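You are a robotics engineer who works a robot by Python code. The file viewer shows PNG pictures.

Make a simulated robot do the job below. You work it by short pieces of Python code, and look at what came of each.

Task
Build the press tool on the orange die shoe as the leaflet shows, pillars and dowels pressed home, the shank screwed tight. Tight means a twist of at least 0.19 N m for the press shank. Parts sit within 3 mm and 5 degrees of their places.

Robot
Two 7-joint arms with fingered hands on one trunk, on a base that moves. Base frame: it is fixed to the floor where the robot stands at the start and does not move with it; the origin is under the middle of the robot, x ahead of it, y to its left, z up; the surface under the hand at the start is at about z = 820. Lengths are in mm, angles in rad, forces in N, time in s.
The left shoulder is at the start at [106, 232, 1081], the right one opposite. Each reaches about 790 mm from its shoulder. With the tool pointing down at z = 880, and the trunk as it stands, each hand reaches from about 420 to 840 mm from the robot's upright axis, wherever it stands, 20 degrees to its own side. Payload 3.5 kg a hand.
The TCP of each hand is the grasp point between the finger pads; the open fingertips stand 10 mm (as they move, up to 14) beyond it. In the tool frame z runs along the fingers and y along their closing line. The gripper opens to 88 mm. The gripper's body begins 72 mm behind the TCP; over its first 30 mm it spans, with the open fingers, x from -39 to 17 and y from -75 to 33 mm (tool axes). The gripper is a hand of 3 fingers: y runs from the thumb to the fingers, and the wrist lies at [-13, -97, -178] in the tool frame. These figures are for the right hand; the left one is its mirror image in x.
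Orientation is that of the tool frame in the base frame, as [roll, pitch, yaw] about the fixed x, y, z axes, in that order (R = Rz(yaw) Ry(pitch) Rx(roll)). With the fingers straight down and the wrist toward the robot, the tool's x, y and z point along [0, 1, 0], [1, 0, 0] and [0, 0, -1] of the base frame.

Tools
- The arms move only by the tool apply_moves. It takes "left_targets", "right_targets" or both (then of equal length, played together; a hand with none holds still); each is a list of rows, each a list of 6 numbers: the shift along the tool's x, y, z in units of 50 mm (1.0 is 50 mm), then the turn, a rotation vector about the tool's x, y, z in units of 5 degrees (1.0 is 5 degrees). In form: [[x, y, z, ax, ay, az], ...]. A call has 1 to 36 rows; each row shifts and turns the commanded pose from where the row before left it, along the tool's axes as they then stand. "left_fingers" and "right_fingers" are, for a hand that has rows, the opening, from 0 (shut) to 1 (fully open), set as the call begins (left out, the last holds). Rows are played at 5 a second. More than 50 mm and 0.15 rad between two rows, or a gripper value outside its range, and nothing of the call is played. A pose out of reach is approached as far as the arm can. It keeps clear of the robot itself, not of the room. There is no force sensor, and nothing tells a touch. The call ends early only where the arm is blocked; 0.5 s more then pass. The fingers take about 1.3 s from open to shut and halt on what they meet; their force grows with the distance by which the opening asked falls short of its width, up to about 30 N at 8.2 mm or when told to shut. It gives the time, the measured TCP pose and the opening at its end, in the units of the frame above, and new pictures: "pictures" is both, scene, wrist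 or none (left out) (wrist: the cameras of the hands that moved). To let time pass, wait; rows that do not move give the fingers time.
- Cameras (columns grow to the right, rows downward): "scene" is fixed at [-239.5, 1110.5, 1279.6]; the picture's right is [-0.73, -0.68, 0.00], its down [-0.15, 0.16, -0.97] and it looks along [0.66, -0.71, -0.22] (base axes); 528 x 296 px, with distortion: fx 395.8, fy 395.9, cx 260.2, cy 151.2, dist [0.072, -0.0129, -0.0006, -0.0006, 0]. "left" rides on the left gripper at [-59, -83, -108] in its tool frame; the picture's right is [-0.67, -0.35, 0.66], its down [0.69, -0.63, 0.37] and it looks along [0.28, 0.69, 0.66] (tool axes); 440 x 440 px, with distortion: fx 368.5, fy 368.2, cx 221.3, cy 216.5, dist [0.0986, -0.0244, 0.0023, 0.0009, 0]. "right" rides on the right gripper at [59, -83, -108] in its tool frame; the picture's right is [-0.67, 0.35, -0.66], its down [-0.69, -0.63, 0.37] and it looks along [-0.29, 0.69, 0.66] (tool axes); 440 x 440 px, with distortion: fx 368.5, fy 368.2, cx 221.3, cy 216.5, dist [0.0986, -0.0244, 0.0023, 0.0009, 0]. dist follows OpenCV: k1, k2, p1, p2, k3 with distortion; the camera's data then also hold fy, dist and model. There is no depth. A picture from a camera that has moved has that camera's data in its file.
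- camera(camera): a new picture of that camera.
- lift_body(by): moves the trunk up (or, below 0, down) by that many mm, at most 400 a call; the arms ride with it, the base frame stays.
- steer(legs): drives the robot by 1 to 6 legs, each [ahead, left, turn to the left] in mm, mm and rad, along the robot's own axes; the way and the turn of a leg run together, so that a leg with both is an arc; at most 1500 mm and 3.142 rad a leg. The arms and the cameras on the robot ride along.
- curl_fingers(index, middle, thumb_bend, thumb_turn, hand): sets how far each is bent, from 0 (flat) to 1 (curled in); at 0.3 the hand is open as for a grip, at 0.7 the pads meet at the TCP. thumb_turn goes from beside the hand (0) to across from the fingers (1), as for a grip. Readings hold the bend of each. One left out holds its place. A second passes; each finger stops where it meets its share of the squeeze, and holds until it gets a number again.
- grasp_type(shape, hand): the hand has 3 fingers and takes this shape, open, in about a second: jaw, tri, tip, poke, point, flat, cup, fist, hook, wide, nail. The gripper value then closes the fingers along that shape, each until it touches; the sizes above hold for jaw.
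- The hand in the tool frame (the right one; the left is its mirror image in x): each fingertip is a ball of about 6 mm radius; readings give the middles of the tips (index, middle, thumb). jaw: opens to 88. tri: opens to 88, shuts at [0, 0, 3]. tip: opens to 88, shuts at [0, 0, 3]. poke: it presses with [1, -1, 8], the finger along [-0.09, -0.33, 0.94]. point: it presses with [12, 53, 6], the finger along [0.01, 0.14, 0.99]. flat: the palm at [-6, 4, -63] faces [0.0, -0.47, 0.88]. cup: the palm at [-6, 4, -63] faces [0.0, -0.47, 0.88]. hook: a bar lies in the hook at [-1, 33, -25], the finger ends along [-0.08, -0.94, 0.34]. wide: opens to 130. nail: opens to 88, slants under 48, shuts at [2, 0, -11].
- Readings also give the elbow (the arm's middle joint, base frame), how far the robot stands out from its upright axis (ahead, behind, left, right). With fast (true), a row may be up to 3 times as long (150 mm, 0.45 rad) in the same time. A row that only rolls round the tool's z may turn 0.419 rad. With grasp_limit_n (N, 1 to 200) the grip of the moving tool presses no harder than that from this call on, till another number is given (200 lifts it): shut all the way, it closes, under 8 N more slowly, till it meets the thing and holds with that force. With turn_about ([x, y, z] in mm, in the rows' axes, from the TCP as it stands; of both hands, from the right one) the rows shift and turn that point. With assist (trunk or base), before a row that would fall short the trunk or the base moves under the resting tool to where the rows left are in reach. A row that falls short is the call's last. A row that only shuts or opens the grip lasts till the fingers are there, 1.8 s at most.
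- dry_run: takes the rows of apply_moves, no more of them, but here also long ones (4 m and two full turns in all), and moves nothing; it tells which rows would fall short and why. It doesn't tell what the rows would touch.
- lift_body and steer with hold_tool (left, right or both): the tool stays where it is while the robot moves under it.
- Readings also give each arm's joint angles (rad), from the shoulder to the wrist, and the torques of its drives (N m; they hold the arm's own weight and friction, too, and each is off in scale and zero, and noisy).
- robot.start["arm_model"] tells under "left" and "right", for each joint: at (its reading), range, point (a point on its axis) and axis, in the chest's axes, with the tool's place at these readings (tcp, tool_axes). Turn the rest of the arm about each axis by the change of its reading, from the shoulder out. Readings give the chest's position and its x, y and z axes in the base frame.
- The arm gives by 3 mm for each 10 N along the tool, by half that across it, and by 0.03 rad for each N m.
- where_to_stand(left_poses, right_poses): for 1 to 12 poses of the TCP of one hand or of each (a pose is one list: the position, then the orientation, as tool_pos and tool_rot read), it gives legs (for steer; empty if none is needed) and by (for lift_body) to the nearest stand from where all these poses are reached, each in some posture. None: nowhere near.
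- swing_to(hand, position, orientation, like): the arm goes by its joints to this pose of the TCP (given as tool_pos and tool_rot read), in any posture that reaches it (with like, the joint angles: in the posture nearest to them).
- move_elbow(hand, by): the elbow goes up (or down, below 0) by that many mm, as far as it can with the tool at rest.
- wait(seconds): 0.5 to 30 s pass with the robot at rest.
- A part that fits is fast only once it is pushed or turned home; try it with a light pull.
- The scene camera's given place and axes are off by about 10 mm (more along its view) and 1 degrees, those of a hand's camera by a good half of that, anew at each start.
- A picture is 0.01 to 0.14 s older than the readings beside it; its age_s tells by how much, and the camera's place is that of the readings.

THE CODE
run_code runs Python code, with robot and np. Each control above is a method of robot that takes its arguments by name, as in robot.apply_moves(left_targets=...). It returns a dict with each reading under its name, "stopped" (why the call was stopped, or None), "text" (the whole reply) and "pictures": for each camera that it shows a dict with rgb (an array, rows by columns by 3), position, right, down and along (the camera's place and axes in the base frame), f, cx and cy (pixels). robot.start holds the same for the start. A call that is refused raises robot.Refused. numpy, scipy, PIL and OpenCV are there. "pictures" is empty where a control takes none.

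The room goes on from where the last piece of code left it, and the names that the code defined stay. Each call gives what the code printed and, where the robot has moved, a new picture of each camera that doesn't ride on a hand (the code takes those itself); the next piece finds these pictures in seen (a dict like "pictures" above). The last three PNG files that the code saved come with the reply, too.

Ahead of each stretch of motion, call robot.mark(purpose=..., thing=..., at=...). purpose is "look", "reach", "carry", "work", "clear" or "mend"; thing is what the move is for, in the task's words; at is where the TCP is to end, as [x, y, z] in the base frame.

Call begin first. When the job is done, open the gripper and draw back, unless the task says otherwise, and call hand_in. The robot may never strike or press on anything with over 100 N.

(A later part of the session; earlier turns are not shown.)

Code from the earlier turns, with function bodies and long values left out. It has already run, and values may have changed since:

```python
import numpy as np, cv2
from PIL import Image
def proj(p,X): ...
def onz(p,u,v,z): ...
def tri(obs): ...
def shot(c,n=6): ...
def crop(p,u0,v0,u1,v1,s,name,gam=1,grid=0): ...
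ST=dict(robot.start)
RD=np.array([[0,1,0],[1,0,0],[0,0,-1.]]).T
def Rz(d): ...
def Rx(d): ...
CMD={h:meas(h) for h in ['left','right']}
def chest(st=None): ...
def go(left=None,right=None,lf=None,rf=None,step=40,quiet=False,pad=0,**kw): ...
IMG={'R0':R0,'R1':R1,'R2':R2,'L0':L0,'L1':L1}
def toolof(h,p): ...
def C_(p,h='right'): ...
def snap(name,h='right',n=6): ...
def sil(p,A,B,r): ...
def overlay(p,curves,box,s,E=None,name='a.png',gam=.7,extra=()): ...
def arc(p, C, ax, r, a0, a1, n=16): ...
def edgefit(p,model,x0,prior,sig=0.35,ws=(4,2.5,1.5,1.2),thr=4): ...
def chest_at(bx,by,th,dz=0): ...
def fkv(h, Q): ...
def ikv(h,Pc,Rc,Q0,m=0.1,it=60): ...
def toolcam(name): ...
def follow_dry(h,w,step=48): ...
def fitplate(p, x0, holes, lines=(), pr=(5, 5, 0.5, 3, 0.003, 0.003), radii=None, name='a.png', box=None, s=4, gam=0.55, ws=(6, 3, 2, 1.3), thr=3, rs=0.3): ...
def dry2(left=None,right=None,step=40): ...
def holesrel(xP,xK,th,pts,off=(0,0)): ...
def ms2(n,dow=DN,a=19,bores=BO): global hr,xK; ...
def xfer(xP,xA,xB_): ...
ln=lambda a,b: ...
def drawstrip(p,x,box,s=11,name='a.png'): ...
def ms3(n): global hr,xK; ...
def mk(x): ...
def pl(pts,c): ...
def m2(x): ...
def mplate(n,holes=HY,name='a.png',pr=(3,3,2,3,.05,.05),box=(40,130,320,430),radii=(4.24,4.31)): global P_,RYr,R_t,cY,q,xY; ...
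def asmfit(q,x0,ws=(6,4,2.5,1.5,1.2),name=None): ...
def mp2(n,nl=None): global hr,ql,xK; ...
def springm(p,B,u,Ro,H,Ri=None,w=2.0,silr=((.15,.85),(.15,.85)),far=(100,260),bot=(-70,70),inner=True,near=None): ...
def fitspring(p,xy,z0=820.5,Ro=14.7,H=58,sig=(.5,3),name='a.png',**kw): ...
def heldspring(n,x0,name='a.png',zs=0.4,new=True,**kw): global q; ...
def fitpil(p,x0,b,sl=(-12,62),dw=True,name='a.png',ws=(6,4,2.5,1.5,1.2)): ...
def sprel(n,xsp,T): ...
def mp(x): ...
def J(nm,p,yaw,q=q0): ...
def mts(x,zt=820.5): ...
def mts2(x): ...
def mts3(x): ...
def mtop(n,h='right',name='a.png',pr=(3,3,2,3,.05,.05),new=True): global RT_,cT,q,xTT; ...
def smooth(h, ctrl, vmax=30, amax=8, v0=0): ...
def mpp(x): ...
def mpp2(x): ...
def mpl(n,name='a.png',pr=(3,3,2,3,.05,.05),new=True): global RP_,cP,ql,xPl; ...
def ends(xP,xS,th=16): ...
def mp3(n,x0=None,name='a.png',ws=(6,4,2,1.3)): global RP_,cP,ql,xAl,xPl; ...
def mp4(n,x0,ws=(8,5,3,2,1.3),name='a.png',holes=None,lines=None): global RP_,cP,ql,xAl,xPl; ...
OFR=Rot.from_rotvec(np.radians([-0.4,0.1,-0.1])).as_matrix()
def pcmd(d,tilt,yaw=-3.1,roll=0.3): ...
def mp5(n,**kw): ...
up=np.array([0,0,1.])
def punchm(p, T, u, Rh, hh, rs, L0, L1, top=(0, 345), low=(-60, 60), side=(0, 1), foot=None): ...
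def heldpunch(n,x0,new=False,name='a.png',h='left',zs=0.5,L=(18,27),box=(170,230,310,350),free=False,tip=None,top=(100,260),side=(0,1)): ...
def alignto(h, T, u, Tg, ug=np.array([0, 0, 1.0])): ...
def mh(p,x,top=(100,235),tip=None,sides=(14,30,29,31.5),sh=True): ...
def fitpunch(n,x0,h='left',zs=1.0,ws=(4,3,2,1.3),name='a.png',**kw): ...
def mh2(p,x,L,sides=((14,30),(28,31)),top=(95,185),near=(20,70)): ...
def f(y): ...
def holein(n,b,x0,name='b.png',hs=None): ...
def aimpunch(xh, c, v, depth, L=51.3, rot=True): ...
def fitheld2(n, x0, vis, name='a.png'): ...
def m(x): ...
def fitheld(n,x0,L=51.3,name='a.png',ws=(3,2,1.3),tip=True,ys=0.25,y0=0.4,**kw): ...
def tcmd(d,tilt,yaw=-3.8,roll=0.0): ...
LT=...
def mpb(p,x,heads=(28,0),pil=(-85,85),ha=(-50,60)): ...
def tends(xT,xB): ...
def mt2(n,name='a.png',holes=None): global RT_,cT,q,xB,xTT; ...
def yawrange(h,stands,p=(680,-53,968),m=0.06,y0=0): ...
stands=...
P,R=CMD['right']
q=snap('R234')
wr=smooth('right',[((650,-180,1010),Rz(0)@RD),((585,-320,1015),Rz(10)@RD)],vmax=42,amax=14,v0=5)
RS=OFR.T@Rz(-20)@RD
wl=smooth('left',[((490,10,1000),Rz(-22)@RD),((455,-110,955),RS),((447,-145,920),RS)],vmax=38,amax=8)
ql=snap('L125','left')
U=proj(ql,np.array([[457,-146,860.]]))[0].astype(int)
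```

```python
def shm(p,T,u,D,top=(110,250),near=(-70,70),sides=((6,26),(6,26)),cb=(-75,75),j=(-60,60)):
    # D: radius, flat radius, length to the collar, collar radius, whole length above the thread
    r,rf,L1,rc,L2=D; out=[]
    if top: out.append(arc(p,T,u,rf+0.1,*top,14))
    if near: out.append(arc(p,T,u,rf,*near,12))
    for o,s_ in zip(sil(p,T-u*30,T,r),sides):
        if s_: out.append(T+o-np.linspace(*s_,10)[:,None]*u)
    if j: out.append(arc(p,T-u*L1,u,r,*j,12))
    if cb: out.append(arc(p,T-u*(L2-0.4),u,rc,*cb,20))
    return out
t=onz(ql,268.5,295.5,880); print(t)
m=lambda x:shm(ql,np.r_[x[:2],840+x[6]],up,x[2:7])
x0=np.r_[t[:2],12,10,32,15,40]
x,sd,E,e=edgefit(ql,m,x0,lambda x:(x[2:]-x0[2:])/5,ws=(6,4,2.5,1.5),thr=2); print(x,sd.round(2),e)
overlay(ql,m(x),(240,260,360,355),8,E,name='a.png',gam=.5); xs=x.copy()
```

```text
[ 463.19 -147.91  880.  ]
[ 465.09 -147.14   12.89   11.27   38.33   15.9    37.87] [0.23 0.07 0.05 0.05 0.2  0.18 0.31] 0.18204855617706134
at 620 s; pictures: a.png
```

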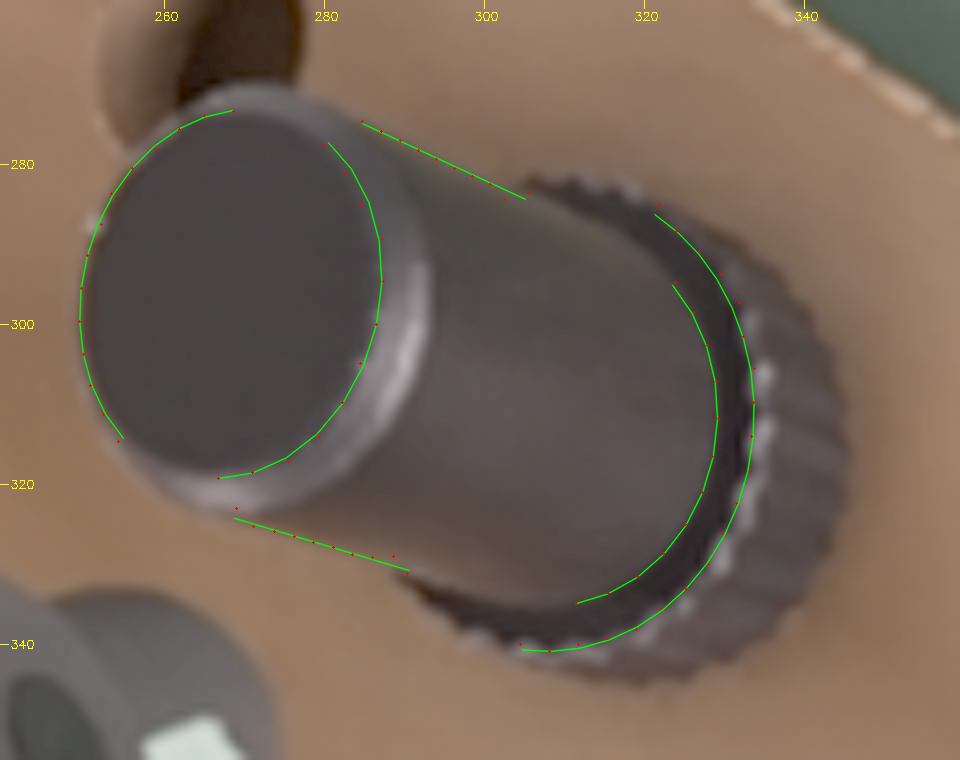

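```python
t=onz(ql,268.5,295.5,886); x0=np.r_[t[:2],12.3,10.7,36.5,15.8,46]
x,sd,E,e=edgefit(ql,m,x0,lambda x:(x[2:]-x0[2:])/5,ws=(3,2.5,1.5),thr=2); print(x,sd.round(2),e)
overlay(ql,m(x),(240,260,360,355),8,E,name='a.png',gam=.5); xs=x.copy()
# cross-check of the height with the earlier picture from the far side
q9=C_(IMG['R209'],'right'); print(onz(q9,258,47,840+x[6]), tri([(ql,268.5,295.5),(q9,258,47)]) if False else '')
for z in (880,884,886,888,890): print(z,onz(ql,268.5,295.5,z),onz(q9,258,47,z),onz(C_(IMG['R210'],'right'),194,107,z))
```

```text
[ 458.22 -148.96   12.12   10.57   35.92   15.53   47.17] [0.21 0.06 0.05 0.05 0.19 0.17 0.3 ] 0.1821514590628746
[ 464.97 -148.35  887.17] 
880 [ 463.19 -147.91  880.  ] [ 448.78 -144.66  880.  ] [ 452.85 -146.26  880.  ]
884 [ 460.24 -148.68  884.  ] [ 457.81 -146.72  884.  ] [ 458.33 -147.5   884.  ]
886 [ 458.77 -149.07  886.  ] [ 462.33 -147.75  886.  ] [ 461.07 -148.12  886.  ]
888 [ 457.29 -149.45  888.  ] [ 466.85 -148.78  888.  ] [ 463.81 -148.74  888.  ]
890 [ 455.82 -149.84  890.  ] [ 471.36 -149.81  890.  ] [ 466.55 -149.36  890.  ]
at 620 s; pictures: a.png
```

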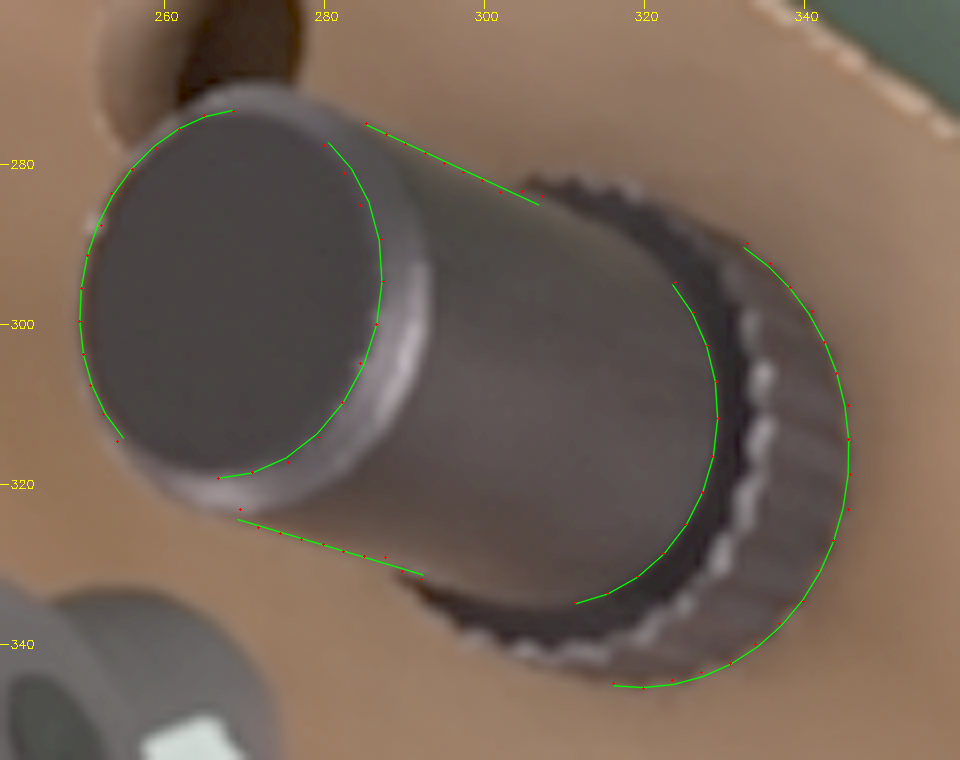

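```python
DS=np.array([12.2,10.62,36.1,15.62,46.3])
P,R=CMD['left']; P_,R_t=toolof('left',IMG['L125'])
T=R_t.T@(np.array([459.0,-148.8,886.0])-P_); print(T)
tg=P+R@(T-np.array([1.5,0.8,-11]))
go(left=[(tg+[0,0,28],None,22),(tg+[0,0,8],None,20),(tg,None,8)])
def fitshank(n,x0,name='a.png',zs=0.7,ts=0.1,ws=(4,3,2,1.3),y0=None,**kw):
    if n not in IMG: snap(n,'left')
    p=toolcam(n); x0=np.array(x0,float)
    def m(x):
        u=-np.array([x[3],x[4],1.]); u/=np.linalg.norm(u); return shm(p,x[:3],u,DS,**kw)
    x,sd,E,e=edgefit(p,m,x0,lambda x:np.r_[(x[2]-x0[2])/zs,(x[3:]-x0[3:])/ts,0 if y0 is None else (x[1]-y0)/.3],ws=ws,thr=2); u=np.array([x[3],x[4],1.]); u/=np.linalg.norm(u)
    print('top',x[:3],'tilt',np.degrees(x[3:]),'collar foot',x[:3]+u*DS[4],sd[:3].round(2),round(e,2))
    if name: overlay(p,m(x),(160,235,320,360),6,E,name=name,gam=.5)
    return x
xk=fitshank('L126',[1.5,0.8,-11,0,0],ts=0.004,sides=((6,26),None),j=(-20,60),cb=(-30,75))
```

```text
[ 0.15  7.07 37.02]
left t 621.4 pos [ 458.6 -150.1  876.2] err [ 6.09 -2.03  4.23] deg [-0.11 -0.1   0.03] w 44.1 q [ 1.7   0.34 -1.25  1.92  1.48 -1.98  2.19]
["left joints allow a turn about the tool's z of: [2.793, -0.698]"]
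L126 tool [ 457.25 -148.91  877.33] err [ 4.74 -0.84  5.36] [ 0.01 -0.04 -0.05] tips [[-5.2, 27.5, 2.7], [9.7, 27.2, 3.5], [0.2, -28.7, 2.7]]
top [  0.43  -0.13 -10.53] tilt [-0.53 -0.2 ] collar foot [ 0.01 -0.29 35.76] [0.12 0.15 0.18] 0.39
at 621 s; pictures: scene, a.png
```

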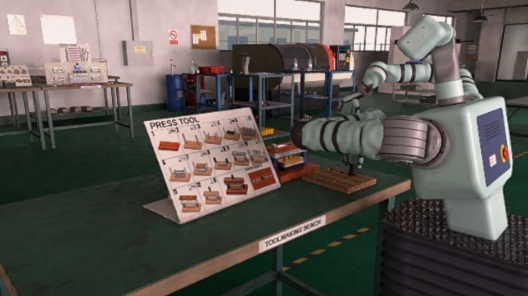

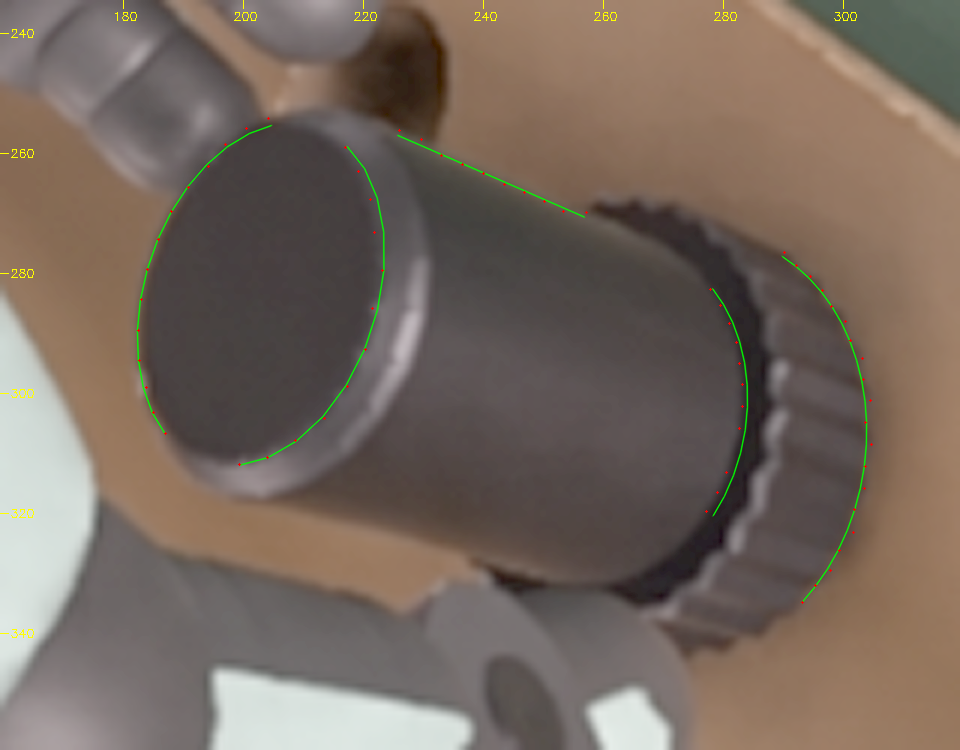

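```python
P,R=CMD['left']
go(left=[(P+R@[-0.9,-0.7,0.5],None)],quiet=True)
go(left=[(CMD['left'][0],None)],lf=0.21,grasp_limit_n=18,quiet=True); print(ST['left_fingertips'],ST['left_bend'],ST['left_gripper_width'])
KS2=dict(top=(110,190),near=(10,70),sides=((8,26),None),j=(0,60),cb=(-40,75))
xk=fitshank('L127',[1.7,0.8,-11,0,0],name='c.png',**KS2)
print([(s,r.tolist()) for s,r in zip([(92,-90,0),(92,-90,5),(92,-60,0)],yawrange('left',[(92,-90,0),(92,-90,5),(92,-60,0)],p=(680,-53,974)))])
if abs(xk[0]-1.7)<2 and abs(np.degrees(xk[3:])).max()<4:
    robot.mark(purpose="carry",thing="shank",at=[680,-53,980])
    P1=CMD['left'][0]; w=[(P1+[0,0,5],None),(P1+[0,0,16],None),(P1+[0,0,33],None)]
    CM=CMD['left']; CMD['left']=(w[-1][0],CM[1]); w+=smooth('left',[(P1+[20,25,85],Rz(-10)@RD),((590,5,1015),OFR.T@Rz(25)@RD)],vmax=38,amax=10,v0=12); CMD['left']=CM
    print(follow_dry('left',w)[1][:200])
    go(left=w); print(ST['left_fingertips'])
    xk=fitshank('L128',xk,**KS2)
```

```text
["left joints allow a turn about the tool's z of: [2.793, -0.698]"]
["left joints allow a turn about the tool's z of: [2.793, -0.698]"]
[[-5.7, 15.2, 3.2], [8.6, 15.4, 2.4], [-0.5, -15.2, 1.5]] [0.63, 0.61, 0.61, 1.0] 20.4
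L127 tool [ 456.15 -149.01  875.85] err [ 4.6  -0.33  4.39] [ 0.   -0.05  0.01] tips [[-5.7, 15.2, 3.2], [8.6, 15.4, 2.4], [-0.5, -15.2, 1.5]]
top [  2.31   2.54 -10.63] tilt [-1.4  -1.76] collar foot [ 1.18  1.12 35.63] [0.16 0.33 0.29] 0.31
[((92, -90, 0), [80.0, -130.0]), ((92, -90, 5), [80.0, -110.0]), ((92, -60, 0), [70.0, -120.0])]
every row is in reach
left fingertips at the last pose, as now bent (base frame): [[611.0, 5.0, 1015.0], [605.0, 19.0, 1015.0], [581.0, -3.0, 1015.0]]
left t 626.5 pos [ 593.6    3.  1018.4] err [ 3.6 -2.   3.4] deg [-0.47  0.11 -0.16] w 18.9 q [ 2.05  0.7  -1.28  1.65  2.05 -2.24  2.56]
["left joints allow a turn about the tool's z of: [2.618, -0.873]"]
[[-5.0, 14.5, 2.8], [9.5, 15.2, 2.4], [0.3, -16.3, 2.6]]
L128 tool [ 593.79    1.77 1017.77] err [ 3.79 -3.23  2.77] [-0.52  0.15  0.06] tips [[-5.0, 14.5, 2.8], [9.5, 15.2, 2.4], [0.3, -16.3, 2.6]]
top [ 5.01  4.55 -7.75] tilt [-7.49 -4.03] collar foot [-0.98  1.33 38.04] [0.19 0.35 0.34] 0.57
at 627 s; pictures: scene, c.png, a.png
```

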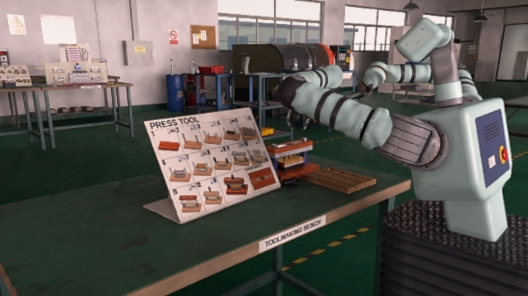

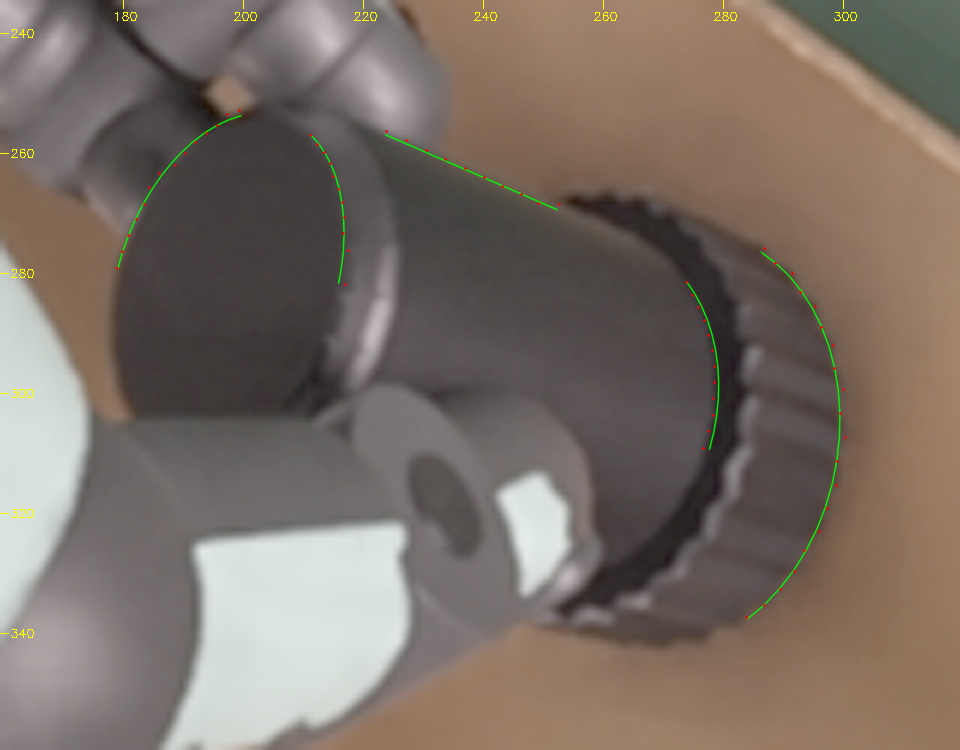

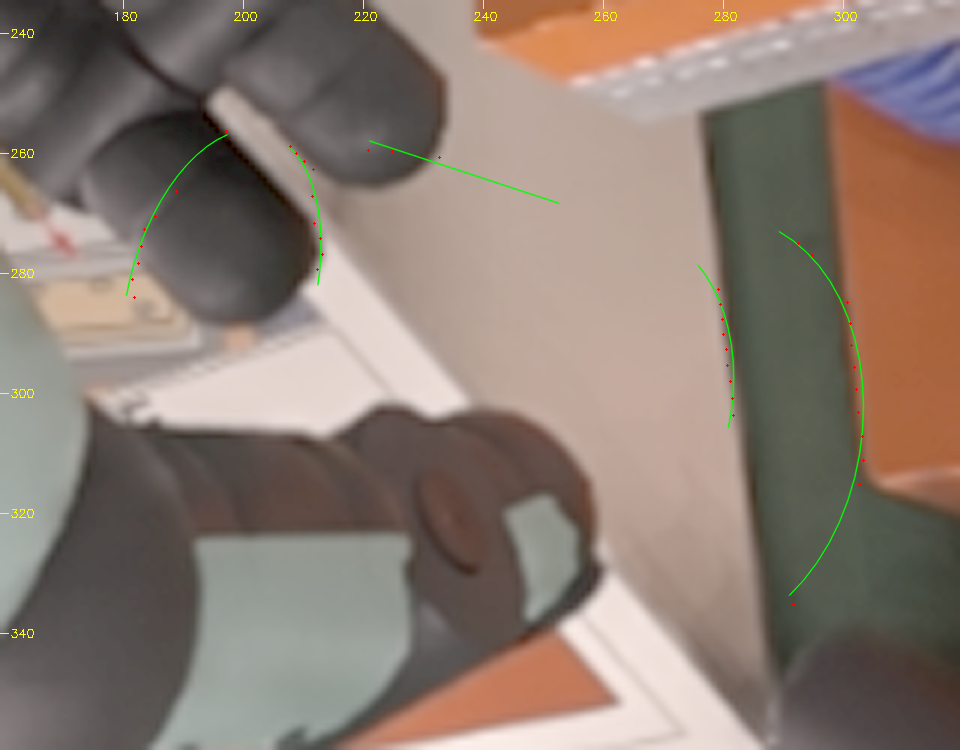

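```python
Image.fromarray(IMG['L128']['rgb']).resize((880,880),Image.BICUBIC).save('a.png')
sc=shot('scene'); crop(sc,220,120,400,230,6,'b.png',gam=.7)
q=snap('R235'); Image.fromarray(IMG['R235']['rgb']).resize((880,880),Image.BICUBIC).save('c.png')
```

```text
R235 tool [ 589.83 -320.73 1015.03] err [ 4.83 -0.73  0.03] [-0.2   0.14  0.11] tips [[4.8, 28.3, 3.0], [-9.1, 28.5, 3.3], [-0.6, -29.4, 1.7]]
at 627 s; pictures: a.png, b.png, c.png
```

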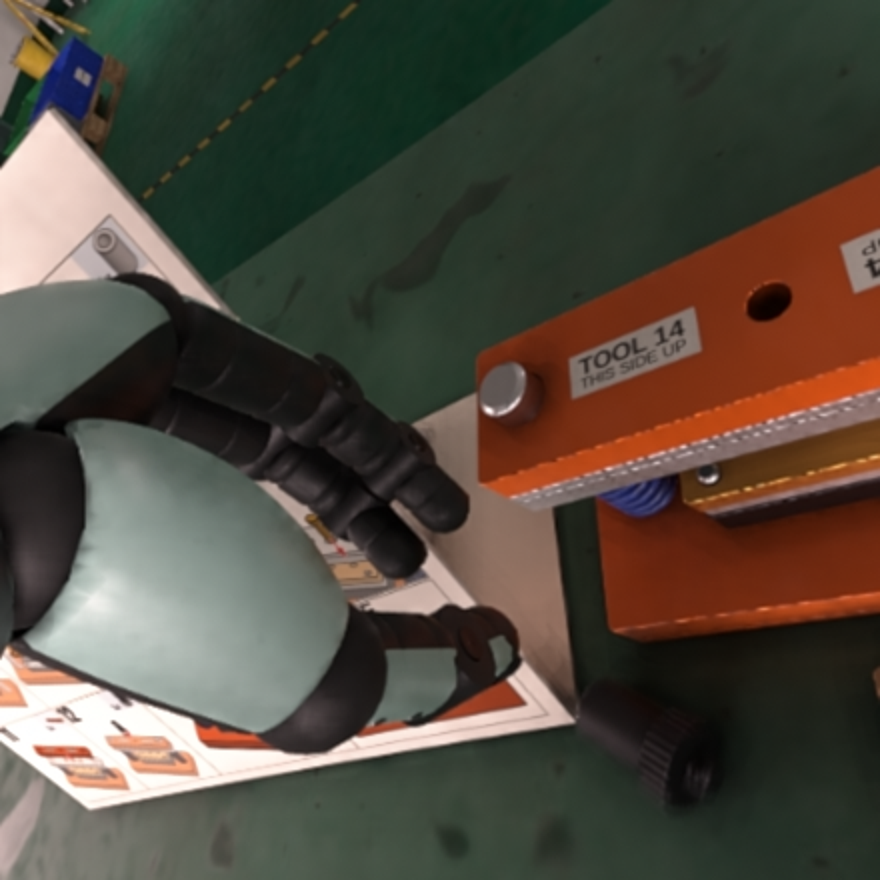

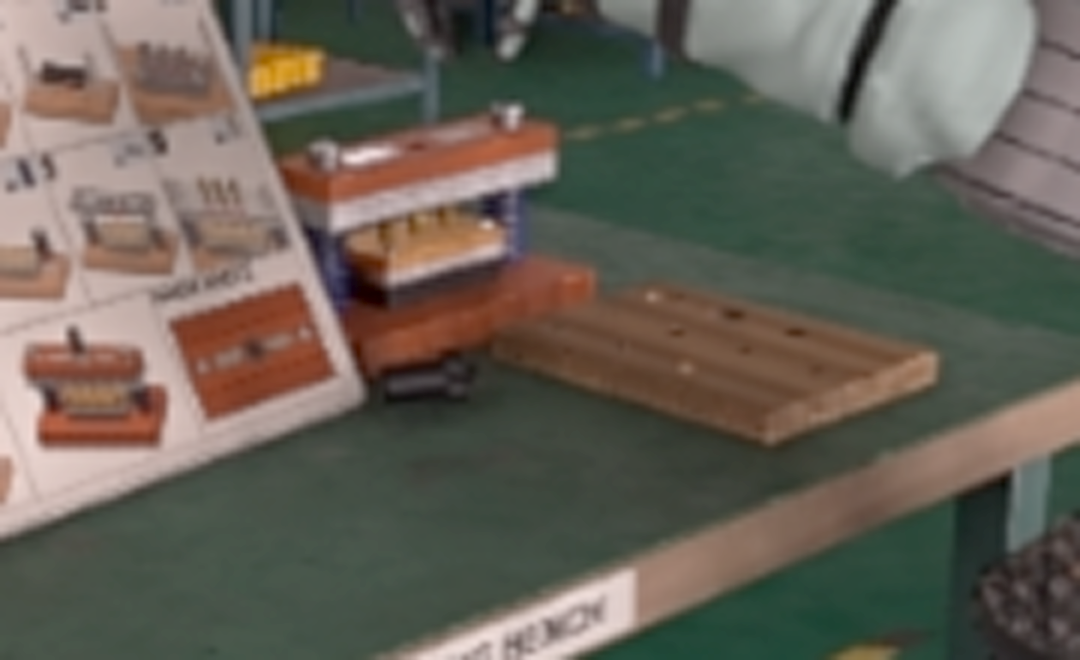

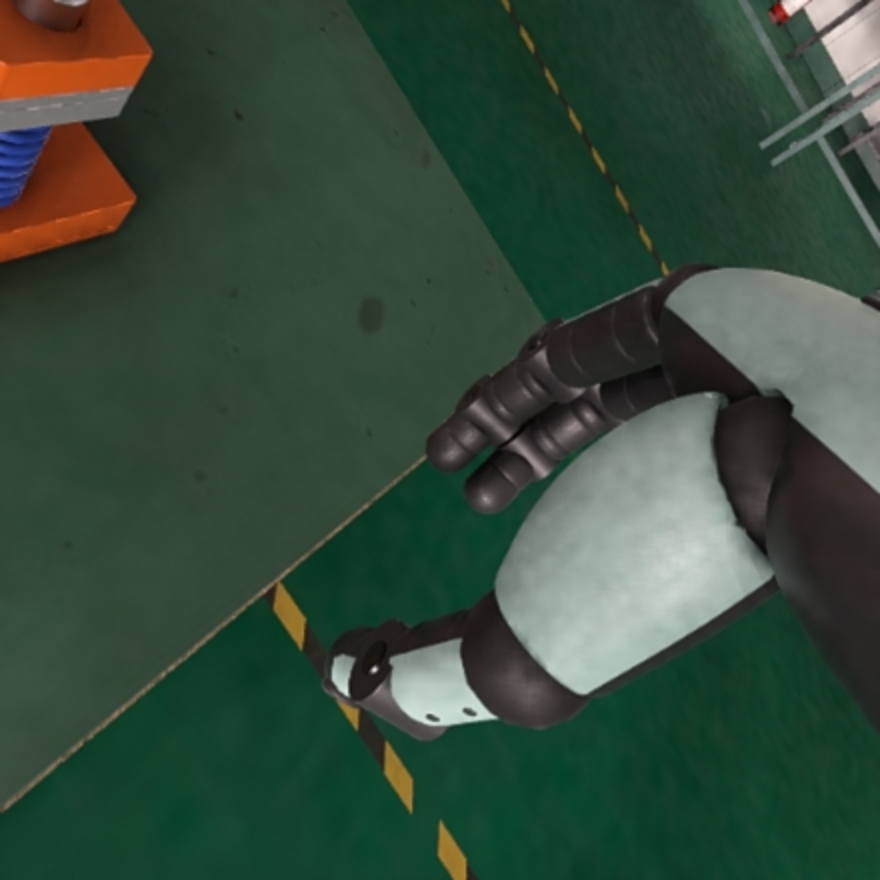

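```python
ql=snap('L129','left'); print(ST['t'])
crop(ql,240,280,440,440,5,'a.png',gam=.5,grid=10)
sc=shot('scene'); crop(sc,250,150,330,210,12,'b.png',gam=.7)
print(onz(ql,287,360,820.5),onz(ql,305,318,820.5),onz(ql,438,345,840))
```

```text
L129 tool [ 593.52    1.75 1017.87] err [ 3.52 -3.25  2.87] [-0.52  0.15  0.03] tips [[-5.0, 14.5, 2.8], [9.5, 15.2, 2.4], [0.3, -16.3, 2.6]]
626.5
[600.83  96.38 820.5 ] [632.62  72.52 820.5 ] [593.29 -27.71 840.  ]
at 627 s; pictures: a.png, b.png
```

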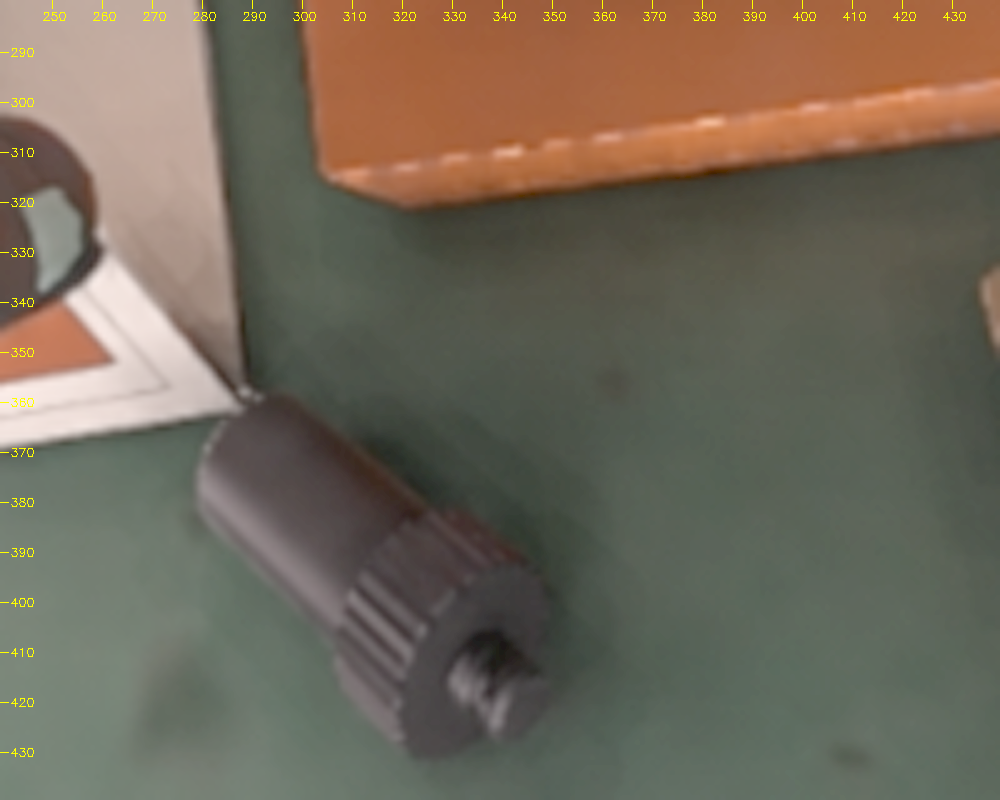

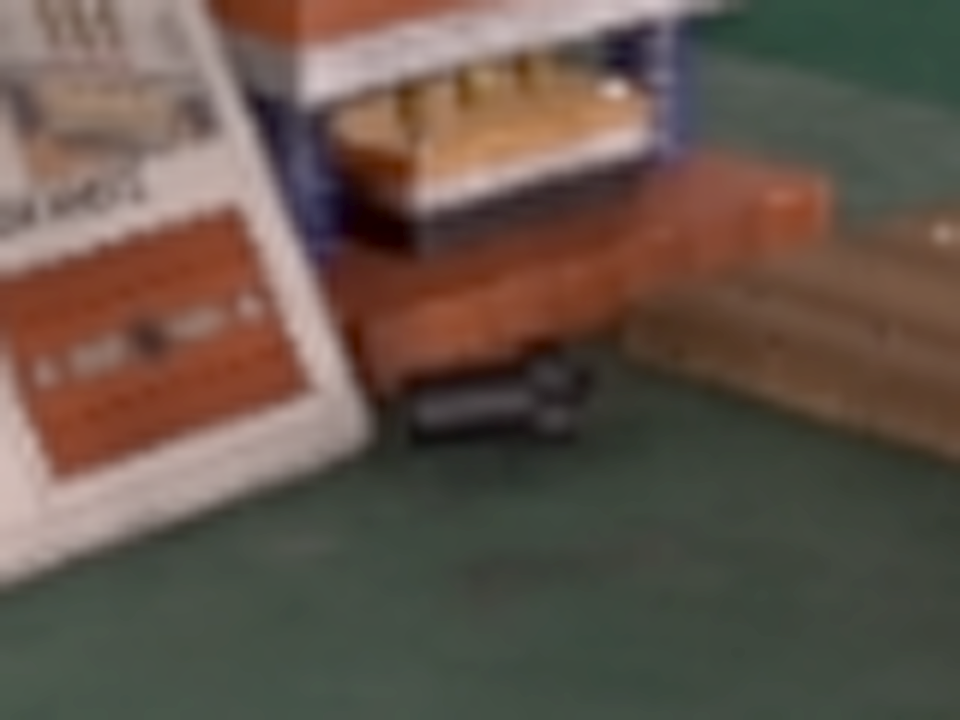

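```python
q2=snap('L130','left'); print(np.abs(IMG['L130']['rgb'][350:440,270:360].astype(float)-IMG['L129']['rgb'][350:440,270:360]).mean())
ql=q2
def lym(x):
    # x: collar foot centre xy, z, azimuth of the top direction, slope, thread length, thread radius
    u=np.array([np.cos(x[3])*np.cos(x[4]),np.sin(x[3])*np.cos(x[4]),np.sin(x[4])]); F=np.array(x[:3]); T=F+u*DS[4]; E_=F-u*x[5]; out=[]
    for o in sil(ql,F,T,DS[0]): out.append(T+o-np.linspace(4,30,10)[:,None]*u)
    for o in sil(ql,F,T,DS[3]): out.append(F+o+np.linspace(1,9,5)[:,None]*u)
    out.append(arc(ql,T-u*1.5,u,DS[0],-60,60,12)); out.append(arc(ql,F,u,DS[3]-0.3,100,150,6)); out.append(arc(ql,F,u,DS[3]-0.3,210,260,6)); out.append(arc(ql,F,u,DS[3]-0.5,-60,60,12))
    out.append(arc(ql,E_,u,x[6],110,250,10))
    return out
F=onz(ql,334,412,836); T=onz(ql,290,374,832.5); print(F,T,np.linalg.norm(T-F))
x0=np.r_[F,np.arctan2(*(T-F)[1::-1]),-0.095,11,5.5]
x,sd,E,e=edgefit(ql,lym,x0,lambda x:np.r_[(x[2]-836)/.5,(x[4]+0.095)/0.01,(x[5]-11)/3,(x[6]-5.5)/1],ws=(5,3,2,1.3),thr=2); print(x[:3],np.degrees(x[3:5]),x[5:],sd.round(2),e)
overlay(ql,lym(x),(265,345,365,440),9,E,name='a.png',gam=.5); xly=x.copy()
print('leaflet corner',onz(ql,287,360.5,821.5),onz(ql,45,403,821.5))
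# the leaflet's slanted right edge from two pictures
```

```text
L130 tool [ 593.52    1.75 1017.87] err [ 3.52 -3.25  2.87] [-0.52  0.15  0.03] tips [[-5.0, 14.5, 2.8], [9.5, 15.2, 2.4], [0.3, -16.3, 2.6]]
0.7541152263374485
[559.31  53.32 836.  ] [587.8   87.89 832.5 ] 44.93185555349262
[559.34  52.79 837.06] [48.96 -4.18] [9.5  4.55] [0.08 0.24 0.41 0.   0.   0.31 0.51] 0.2549659498464395
leaflet corner [600.25  95.83 821.5 ] [601.77 516.6  821.5 ]
at 627 s; pictures: a.png
```

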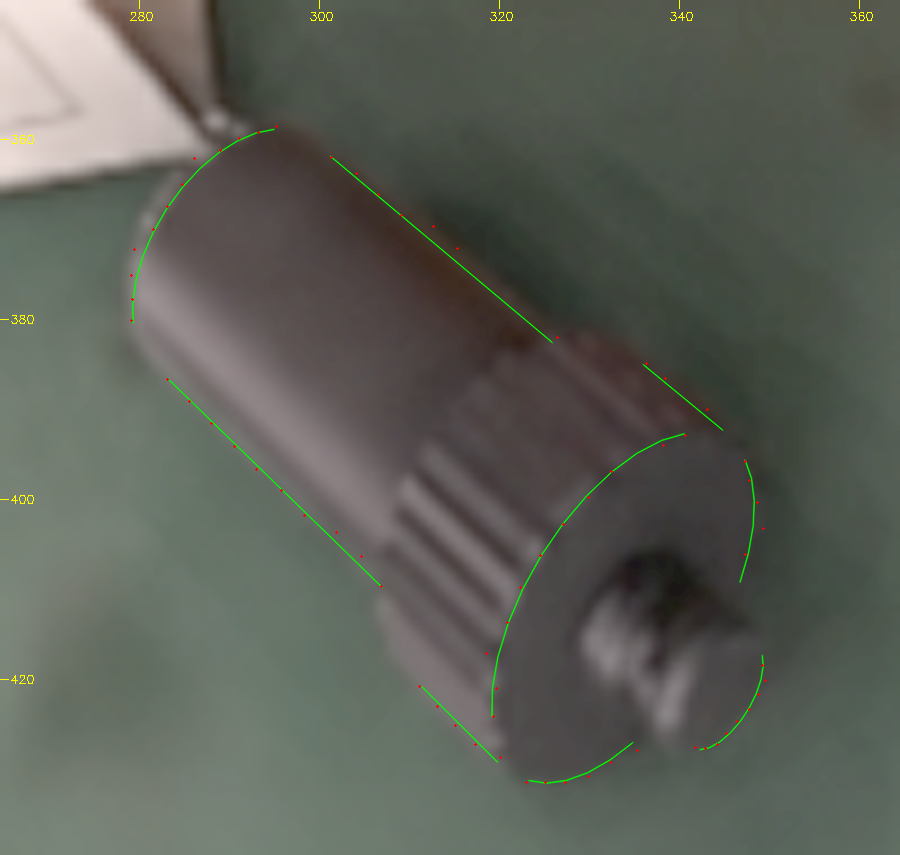

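```python
q5=C_(IMG['L125'],'left'); RH1=onz(q5,265.5,265,840); RH2=onz(q5,224,230,840); print('rack holes',RH1,RH2, 'corner',onz(q5,228,185,840))
def boxd(P,c,yaw,half):
    d=np.abs((P-np.array(c))@Rz(yaw))-np.array(half); return np.linalg.norm(np.maximum(d,0),axis=-1)+np.minimum(d.max(-1),0)
def obst(P):
    n=np.array([-0.870,0,0.492]); t=np.array([0.492,0,0.870]); Q=P-np.array([600,96,821.]); a=Q@t; b=Q[:,1]; c=Q@n
    d=np.c_[np.maximum(np.maximum(-a,a-305),0),np.maximum(np.maximum(-b,b-425),0),np.where(c>0,c,0)]
    return {'table':P[:,2]-820.5,'rack':boxd(P,(492,-102,830),-5.5,(100,80,10)),'shoe':boxd(P,(680,-52,832.5),-3.8,(60,112,12.2)),'tool':boxd(P,(680,-53,895),-3.8,(29,106,55)),'leaflet':np.linalg.norm(d,axis=1)}
def spheres(h,op):
    s=-1 if h=='right' else 1; y=op/2+6
    L=[(-5,y,3,6),(9,y,3,6),(0,-y,3,6),(-5,y+10,-15,8),(9,y+10,-15,8),(0,-y-5,-15,10),(-5,y*0.6+28,-40,10),(11,y*0.6+28,-40,10),(0,-y*0.6-22,-40,16),(-3,22,-72,14),(24,20,-75,15),(0,-45,-72,24),(22,-20,-87,18),(10,-10,-100,28),(10,-55,-110,30),(-59,-88,-115,26),(13,-80,-145,38),(13,-97,-178,48)]
    return np.array([(s*a,b,c,r) for a,b,c,r in L],float)
def clear(h,P,R,op=44,skip=3):
    S=spheres(h,op)[skip:]; W_=P+S[:,:3]@R.T; o=obst(W_); k=min(o,key=lambda k:(o[k]-S[:,3]).min()); return round((o[k]-S[:,3]).min()),k,int((o[k]-S[:,3]).argmin())+skip
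uS=np.array([np.cos(xly[3])*np.cos(xly[4]),np.sin(xly[3])*np.cos(xly[4]),np.sin(xly[4])]); FS=xly[:3]-[0,0,0.6]
G=FS+uS*23
cp,cR=chest(); ql0=np.array(ST['left_joint angles'])
for al in (0,10,15,20,25,30):
    R=Rz(-41)@Rx(-al)@RD; P=G-R@[1.5,0.8,3]
    Q,e=ikv('left',np.array([cR.T@(P-cp)]),np.array([cR.T@R]),np.array([ql0]),0.06)
    print(al,(-R[:,2]).round(2),clear('left',P,R),Q[0].round(2),e.round(1))
```

```text
rack holes [ 506.77 -154.62  840.  ] [ 557.89 -158.14  840.  ] corner [ 580.52 -189.73  840.  ]
0 [-0. -0.  1.] (13, 'shoe', 4) [ 1.19  0.95 -0.87  1.93  1.43 -1.34  0.84] [0.]
10 [0.11 0.13 0.98] (11, 'shoe', 4) [ 1.14  0.95 -0.79  1.85  1.59 -1.27  0.72] [0.]
15 [0.17 0.2  0.97] (10, 'shoe', 4) [ 1.11  0.94 -0.76  1.81  1.68 -1.25  0.67] [0.]
20 [0.22 0.26 0.94] (7, 'leaflet', 10) [ 1.09  0.93 -0.72  1.76  1.76 -1.24  0.61] [0.]
25 [0.28 0.32 0.91] (1, 'leaflet', 10) [ 1.07  0.92 -0.7   1.71  1.85 -1.24  0.56] [0.]
30 [0.33 0.38 0.87] (-4, 'leaflet', 10) [ 1.05  0.91 -0.67  1.66  1.94 -1.24  0.51] [0.]
at 627 s; pictures: none, as the robot has not moved
```

```python
al=15; Rp_=Rz(-41)@Rx(-al)@RD; Pp_=G-Rp_@[1.5,0.8,3]
Ft=Rp_.T@(FS-Pp_); ut=Rp_.T@uS; print(Ft,ut)
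qp=np.array([1.11,0.94,-0.76,1.81,1.68,-1.25,0.67])
res=[]
jobs=[]
for hi,H in enumerate((RH1,RH2)):
  for gam in (0,10,18):
    for yaw in range(-180,180,15):
        beta=94.2-al-gam
        R=Rz(yaw)@Rx(beta)@RD; u=R@ut
        P=H+[0,0,15.6*np.sin(np.radians(gam))+1]-R@Ft
        jobs.append((hi,gam,yaw,P,R,np.degrees(np.arccos(u[2]))))
Q,e=ikv('left',np.array([cR.T@(j[3]-cp) for j in jobs]),np.array([cR.T@j[4] for j in jobs]),np.array([qp]*len(jobs)),0.08,it=100)
for j,a,b in zip(jobs,Q,e):
    if b<1:
        _,_,PP,_=fkv('left',a[None]); el=cp+cR@PP[0,3]
        print(j[:3],round(j[5]),j[3].round(0),clear('left',j[3],j[4]),a.round(2),'elbow',el.round(0))
```

```text
6 -0.99] elbow [395. 317. 951.]
(0, 0, -120) 0 [ 504. -152.  863.] (-23, 'rack', 15) [ 1.08  0.58 -1.15  2.01  0.19 -0.51 -0.4 ] elbow [367. 302. 891.]
(0, 0, -105) 0 [ 504. -153.  863.] (-33, 'rack', 15) [ 1.16  0.5  -1.28  2.06 -0.03 -0.98  0.1 ] elbow [381. 272. 897.]
(0, 0, -90) 0 [ 504. -154.  863.] (-20, 'table', 15) [ 1.33  0.37 -1.45  2.02  0.08 -1.51  0.51] elbow [405. 220. 925.]
(0, 0, -75) 0 [ 503. -155.  863.] (-20, 'table', 15) [ 1.46  0.21 -1.54  1.9   0.37 -1.98  0.87] elbow [413. 160. 948.]
(0, 0, -60) 0 [ 504. -156.  863.] (-20, 'table', 15) [ 1.54  0.04 -1.55  1.71  0.71 -2.36  1.19] elbow [404. 108. 959.]
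(0, 0, -45) 0 [ 504. -156.  863.] (-20, 'table', 15) [ 1.67 -0.11 -1.59  1.45  1.22 -2.71  1.63] elbow [389.  56. 987.]
(0, 0, -30) 0 [ 504. -157.  863.] (-20, 'table', 15) [ 1.88 -0.28 -1.72  1.13  1.71 -2.76  1.9 ] elbow [ 361.    3. 1027.]
(0, 10, -180) 10 [ 508. -155.  866.] (-13, 'rack', 15) [ 1.2   0.22 -0.6   1.15  2.56 -1.86 -2.08] elbow [391. 194. 900.]
(0, 10, -165) 10 [ 508. -155.  866.] (-3, 'rack', 15) [ 1.08  0.33 -0.65  1.45  2.31 -1.43 -2.05] elbow [374. 236. 877.]
(0, 10, -150) 10 [ 508. -155.  866.] (1, 'rack', 15) [ 1.07  0.48 -0.82  1.7   2.03 -0.93 -1.95] elbow [371. 278. 885.]
(0, 10, -135) 10 [ 508. -155.  866.] (-4, 'rack', 15) [ 1.33  0.69 -1.25  1.89  1.3  -0.28 -1.29] elbow [403. 309. 963.]
(0, 10, -120) 10 [ 508. -154.  866.] (-14, 'rack', 15) [ 1.17  0.58 -1.12  2.01  0.57 -0.64 -0.49] elbow [384. 295. 913.]
(0, 10, -105) 10 [ 508. -154.  866.] (-14, 'rack', 15) [ 1.21  0.5  -1.21  2.06  0.3  -1.03  0.04] elbow [392. 267. 912.]
(0, 10, -90) 10 [ 507. -154.  866.] (-6, 'rack', 15) [ 1.35  0.39 -1.35  2.04  0.31 -1.48  0.48] elbow [410. 223. 935.]
(0, 10, -75) 10 [ 507. -154.  866.] (5, 'table', 15) [ 1.48  0.25 -1.45  1.93  0.52 -1.91  0.87] elbow [419. 169. 959.]
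(0, 10, -60) 10 [ 507. -154.  866.] (5, 'table', 15) [ 1.56  0.09 -1.47  1.76  0.81 -2.28  1.21] elbow [412. 119. 971.]
(0, 10, -45) 10 [ 507. -154.  866.] (5, 'table', 15) [ 1.62 -0.05 -1.46  1.54  1.15 -2.62  1.55] elbow [397.  76. 979.]
(0, 10, -30) 10 [ 506. -154.  866.] (5, 'table', 15) [ 1.84 -0.18 -1.58  1.25  1.67 -2.76  1.94] elbow [ 380.   26. 1027.]
(0, 10, 165) 10 [ 507. -155.  866.] (-38, 'tool', 17) [ 1.36  0.03 -0.42  0.73  2.78 -2.46 -1.95] elbow [400. 130. 936.]
(0, 18, -180) 18 [ 508. -158.  868.] (3, 'tool', 17) [ 1.26  0.22 -0.64  1.15  2.53 -1.88 -1.95] elbow [400. 188. 916.]
(0, 18, -165) 18 [ 508. -158.  868.] (10, 'rack', 15) [ 1.16  0.32 -0.67  1.43  2.27 -1.49 -1.88] elbow [387. 227. 894.]
(0, 18, -150) 18 [ 509. -157.  868.] (13, 'rack', 15) [ 1.12  0.45 -0.79  1.67  1.98 -1.08 -1.72] elbow [381. 263. 895.]
(0, 18, -135) 18 [ 510. -157.  868.] (10, 'rack', 15) [ 1.22  0.59 -1.02  1.86  1.5  -0.66 -1.28] elbow [394. 292. 930.]
(0, 18, -120) 18 [ 510. -156.  868.] (6, 'rack', 15) [ 1.22  0.57 -1.08  1.98  0.85 -0.75 -0.54] elbow [394. 285. 926.]
(0, 18, -105) 18 [ 511. -155.  868.] (6, 'rack', 15) [ 1.25  0.49 -1.15  2.04  0.54 -1.07 -0.01] elbow [399. 262. 924.]
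(0, 18, -90) 18 [ 511. -154.  868.] (8, 'rack', 15) [ 1.37  0.4  -1.28  2.03  0.49 -1.45  0.45] elbow [414. 225. 943.]
(0, 18, -75) 18 [ 510. -153.  868.] (17, 'rack', 15) [ 1.49  0.28 -1.37  1.94  0.64 -1.84  0.85] elbow [422. 177. 967.]
(0, 18, -60) 18 [ 510. -152.  868.] (20, 'rack', 15) [ 1.58  0.14 -1.41  1.8   0.88 -2.2   1.2 ] elbow [418. 130. 980.]
(0, 18, -45) 18 [ 509. -151.  868.] (18, 'rack', 15) [ 1.64  0.01 -1.41  1.6   1.19 -2.52  1.55] elbow [407.  88. 991.]
(0, 18, -30) 18 [ 508. -151.  868.] (23, 'rack', 3) [ 1.75 -0.12 -1.45  1.34  1.59 -2.77  1.93] elbow [ 392.   48. 1012.]
(0, 18, -15) 18 [ 507. -151.  868.] (23, 'rack', 3) [ 1.9  -0.24 -1.55  1.03  1.92 -2.78  2.11] elbow [ 367.    7. 1040.]
(0, 18, 165) 18 [ 507. -158.  868.] (-28, 'tool', 17) [ 1.42  0.07 -0.57  0.76  2.78 -2.37 -1.92] elbow [409. 133. 952.]
(1, 0, -180) 0 [ 559. -155.  863.] (-48, 'tool', 17) [ 1.33  0.11 -0.49  0.67  2.72 -2.06 -2.34] elbow [403. 153. 930.]
(1, 0, -165) 0 [ 558. -155.  863.] (-20, 'table', 15) [ 1.12  0.24 -0.55  1.15  2.45 -1.55 -2.34] elbow [378. 208. 880.]
(1, 0, -150) 0 [ 557. -155.  863.] (-20, 'table', 15) [ 1.04  0.38 -0.71  1.46  2.24 -1.01 -2.34] elbow [365. 254. 870.]
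(1, 0, -135) 0 [ 556. -155.  863.] (-20, 'table', 15) [ 1.52  0.69 -1.54  1.69  0.93  0.22 -1.16] elbow [ 422.  292. 1007.]
(1, 0, -120) 0 [ 555. -156.  863.] (-22, 'rack', 15) [ 1.15  0.57 -1.13  1.83  0.31 -0.35 -0.54] elbow [381. 292. 907.]
(1, 0, -105) 0 [ 555. -157.  863.] (-33, 'rack', 15) [ 1.17  0.49 -1.2   1.9  -0.   -0.79 -0.  ] elbow [385. 267. 901.]
(1, 0, -90) 0 [ 555. -157.  863.] (-33, 'rack', 15) [ 1.33  0.39 -1.38  1.88  0.04 -1.29  0.43] elbow [408. 225. 930.]
(1, 0, -75) 0 [ 555. -158.  863.] (-33, 'rack', 15) [ 1.48  0.24 -1.49  1.77  0.28 -1.74  0.76] elbow [418. 169. 956.]
(1, 0, -60) 0 [ 555. -159.  863.] (-33, 'rack', 15) [ 1.58  0.08 -1.54  1.58  0.6  -2.1   1.06] elbow [411. 113. 975.]
(1, 0, -45) 0 [ 555. -160.  863.] (-20, 'table', 15) [ 1.67 -0.09 -1.56  1.31  0.91 -2.35  1.31] elbow [393.  62. 988.]
(1, 0, -30) 0 [ 556. -161.  863.] (-20, 'table', 15) [ 1.75 -0.28 -1.6   0.93  1.18 -2.44  1.45] elbow [360.  10. 999.]
(1, 10, -180) 10 [ 559. -159.  866.] (-49, 'tool', 17) [ 1.38  0.12 -0.54  0.72  2.64 -2.04 -2.19] elbow [409. 151. 944.]
(1, 10, -165) 10 [ 559. -159.  866.] (-12, 'shoe', 15) [ 1.19  0.25 -0.58  1.15  2.38 -1.57 -2.13] elbow [391. 203. 899.]
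(1, 10, -150) 10 [ 559. -158.  866.] (3, 'rack', 15) [ 1.11  0.38 -0.71  1.45  2.13 -1.11 -2.04] elbow [379. 245. 887.]
(1, 10, -135) 10 [ 559. -158.  866.] (-3, 'rack', 15) [ 1.27  0.6  -1.1   1.68  1.81 -0.44 -1.8 ] elbow [401. 289. 942.]
(1, 10, -120) 10 [ 559. -158.  866.] (-14, 'rack', 15) [ 1.25  0.57 -1.12  1.82  0.73 -0.49 -0.68] elbow [397. 285. 932.]
(1, 10, -105) 10 [ 559. -158.  866.] (-14, 'rack', 15) [ 1.24  0.49 -1.15  1.89  0.35 -0.85 -0.1 ] elbow [397. 263. 919.]
(1, 10, -90) 10 [ 559. -157.  866.] (-14, 'rack', 15) [ 1.35  0.4  -1.29  1.88  0.28 -1.27  0.36] elbow [412. 226. 939.]
(1, 10, -75) 10 [ 558. -157.  866.] (-14, 'rack', 15) [ 1.49  0.28 -1.4   1.79  0.44 -1.68  0.73] elbow [422. 177. 965.]
(1, 10, -60) 10 [ 558. -157.  866.] (-14, 'rack', 15) [ 1.6   0.13 -1.46  1.63  0.7  -2.02  1.05] elbow [419. 126. 985.]
(1, 10, -45) 10 [ 558. -157.  866.] (-9, 'rack', 15) [ 1.68 -0.02 -1.48  1.39  0.97 -2.28  1.32] elbow [404.  77. 997.]
(1, 10, -30) 10 [ 558. -157.  866.] (5, 'table', 15) [ 1.76 -0.19 -1.5   1.07  1.23 -2.43  1.51] elbow [ 379.   30. 1009.]
(1, 18, -180) 18 [ 559. -162.  868.] (-33, 'tool', 17) [ 1.44  0.12 -0.57  0.71  2.6  -2.06 -2.07] elbow [414. 144. 959.]
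(1, 18, -165) 18 [ 560. -162.  868.] (-5, 'tool', 17) [ 1.26  0.24 -0.61  1.13  2.35 -1.63 -1.98] elbow [401. 195. 917.]
(1, 18, -150) 18 [ 560. -161.  868.] (14, 'rack', 15) [ 1.18  0.35 -0.7   1.42  2.08 -1.22 -1.84] elbow [391. 233. 901.]
(1, 18, -135) 18 [ 561. -160.  868.] (11, 'rack', 15) [ 1.22  0.5  -0.91  1.63  1.73 -0.77 -1.54] elbow [396. 268. 921.]
(1, 18, -120) 18 [ 562. -159.  868.] (6, 'rack', 15) [ 1.28  0.55 -1.07  1.79  1.04 -0.63 -0.78] elbow [404. 275. 940.]
(1, 18, -105) 18 [ 562. -158.  868.] (6, 'rack', 15) [ 1.28  0.48 -1.11  1.86  0.61 -0.91 -0.17] elbow [404. 257. 931.]
(1, 18, -90) 18 [ 562. -157.  868.] (6, 'rack', 15) [ 1.37  0.41 -1.22  1.87  0.48 -1.25  0.3 ] elbow [415. 226. 947.]
(1, 18, -75) 18 [ 561. -156.  868.] (6, 'rack', 15) [ 1.5   0.3  -1.33  1.8   0.57 -1.62  0.7 ] elbow [424. 184. 971.]
(1, 18, -60) 18 [ 561. -156.  868.] (6, 'rack', 15) [ 1.61  0.17 -1.4   1.65  0.77 -1.94  1.04] elbow [423. 137. 992.]
(1, 18, -45) 18 [ 560. -155.  868.] (7, 'rack', 15) [ 1.68  0.03 -1.42  1.44  1.01 -2.21  1.32] elbow [ 412.   91. 1004.]
(1, 18, -30) 18 [ 559. -154.  868.] (23, 'rack', 3) [ 1.76 -0.12 -1.44  1.16  1.26 -2.39  1.55] elbow [ 392.   47. 1016.]
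(1, 18, -15) 18 [ 558. -154.  868.] (23, 'rack', 3) [ 1.84 -0.3  -1.46  0.75  1.43 -2.43  1.63] elbow [ 357.   -1. 1024.]
at 627 s; pictures: none, as the robot has not moved
```

```python
OFL=np.array([4.5,-1.5,3.0])
G=FS+uS*24.5+[0,0,-0.8]; Pp_=G-Rp_@[1.5,0.8,3]
RpC=OFR.T@Rp_
w=smooth('left',[((570,45,950),Rz(-15)@Rx(-5)@RD),(Pp_+[-3,-1,38]-OFL,RpC)],vmax=36,amax=10)
print([clear('left',a+OFL,b,40,0) for a,b,_ in w]); print([clear('left',Pp_+[0,0,z],Rp_,40,3) for z in (25,12,0)]); t=follow_dry('left',w+[(Pp_-OFL,RpC)])[1]; print(t[:100])
if t.startswith('every'):
    robot.mark(purpose="mend",thing="shank",at=Pp_.round().tolist())
    go(left=w,lf=0.45,grasp_limit_n=25)
    ql=snap('L131','left')
    xly2,sd,E,e=edgefit(ql,lambda x:lym(x)[:4],xly,lambda x:np.r_[(x[:2]-xly[:2])/5,(x[2]-836.5)/.5,(x[3]-xly[3])/.05,(x[4]+0.075)/0.01,(x[5:]-xly[5:])/.01],ws=(6,4,2,1.3),thr=2); print(xly2[:3],np.degrees(xly2[3:5]))
    overlay(ql,lym(xly2),(160,200,400,440),4,E,name='a.png',gam=.5)
```

```text
[(67, 'tool', 0), (65, 'tool', 0), (61, 'tool', 0), (57, 'tool', 0), (53, 'tool', 0), (49, 'tool', 4), (43, 'tool', 4), (39, 'tool', 4), (31, 'tool', 7), (29, 'tool', 7), (29, 'tool', 7), (30, 'tool', 7), (30, 'tool', 7)]
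[(23, 'leaflet', 10), (16, 'shoe', 4), (10, 'shoe', 4)]
every row is in reach
left fingertips at the last pose, as now bent (base frame): [[582.0, 57.0, 835
left t 630.6 pos [572.5  69.4 876.2] err [ 5.66 -2.34  4.04] deg [-0.4  -0.24  0.18] w 38.8 q [ 1.13  0.94 -0.67  1.85  1.72 -1.37  0.75]
["left joints allow a turn about the tool's z of: [1.571, -2.269]"]
L131 tool [571.84  68.29 874.83] err [ 5.   -3.45  2.67] [-0.29 -0.3   0.11] tips [[-4.8, 25.5, 3.4], [9.3, 26.1, 2.9], [0.3, -26.1, 3.1]]
[558.38  49.51 836.07] [50.88 -4.67]
at 631 s; pictures: scene, a.png
```

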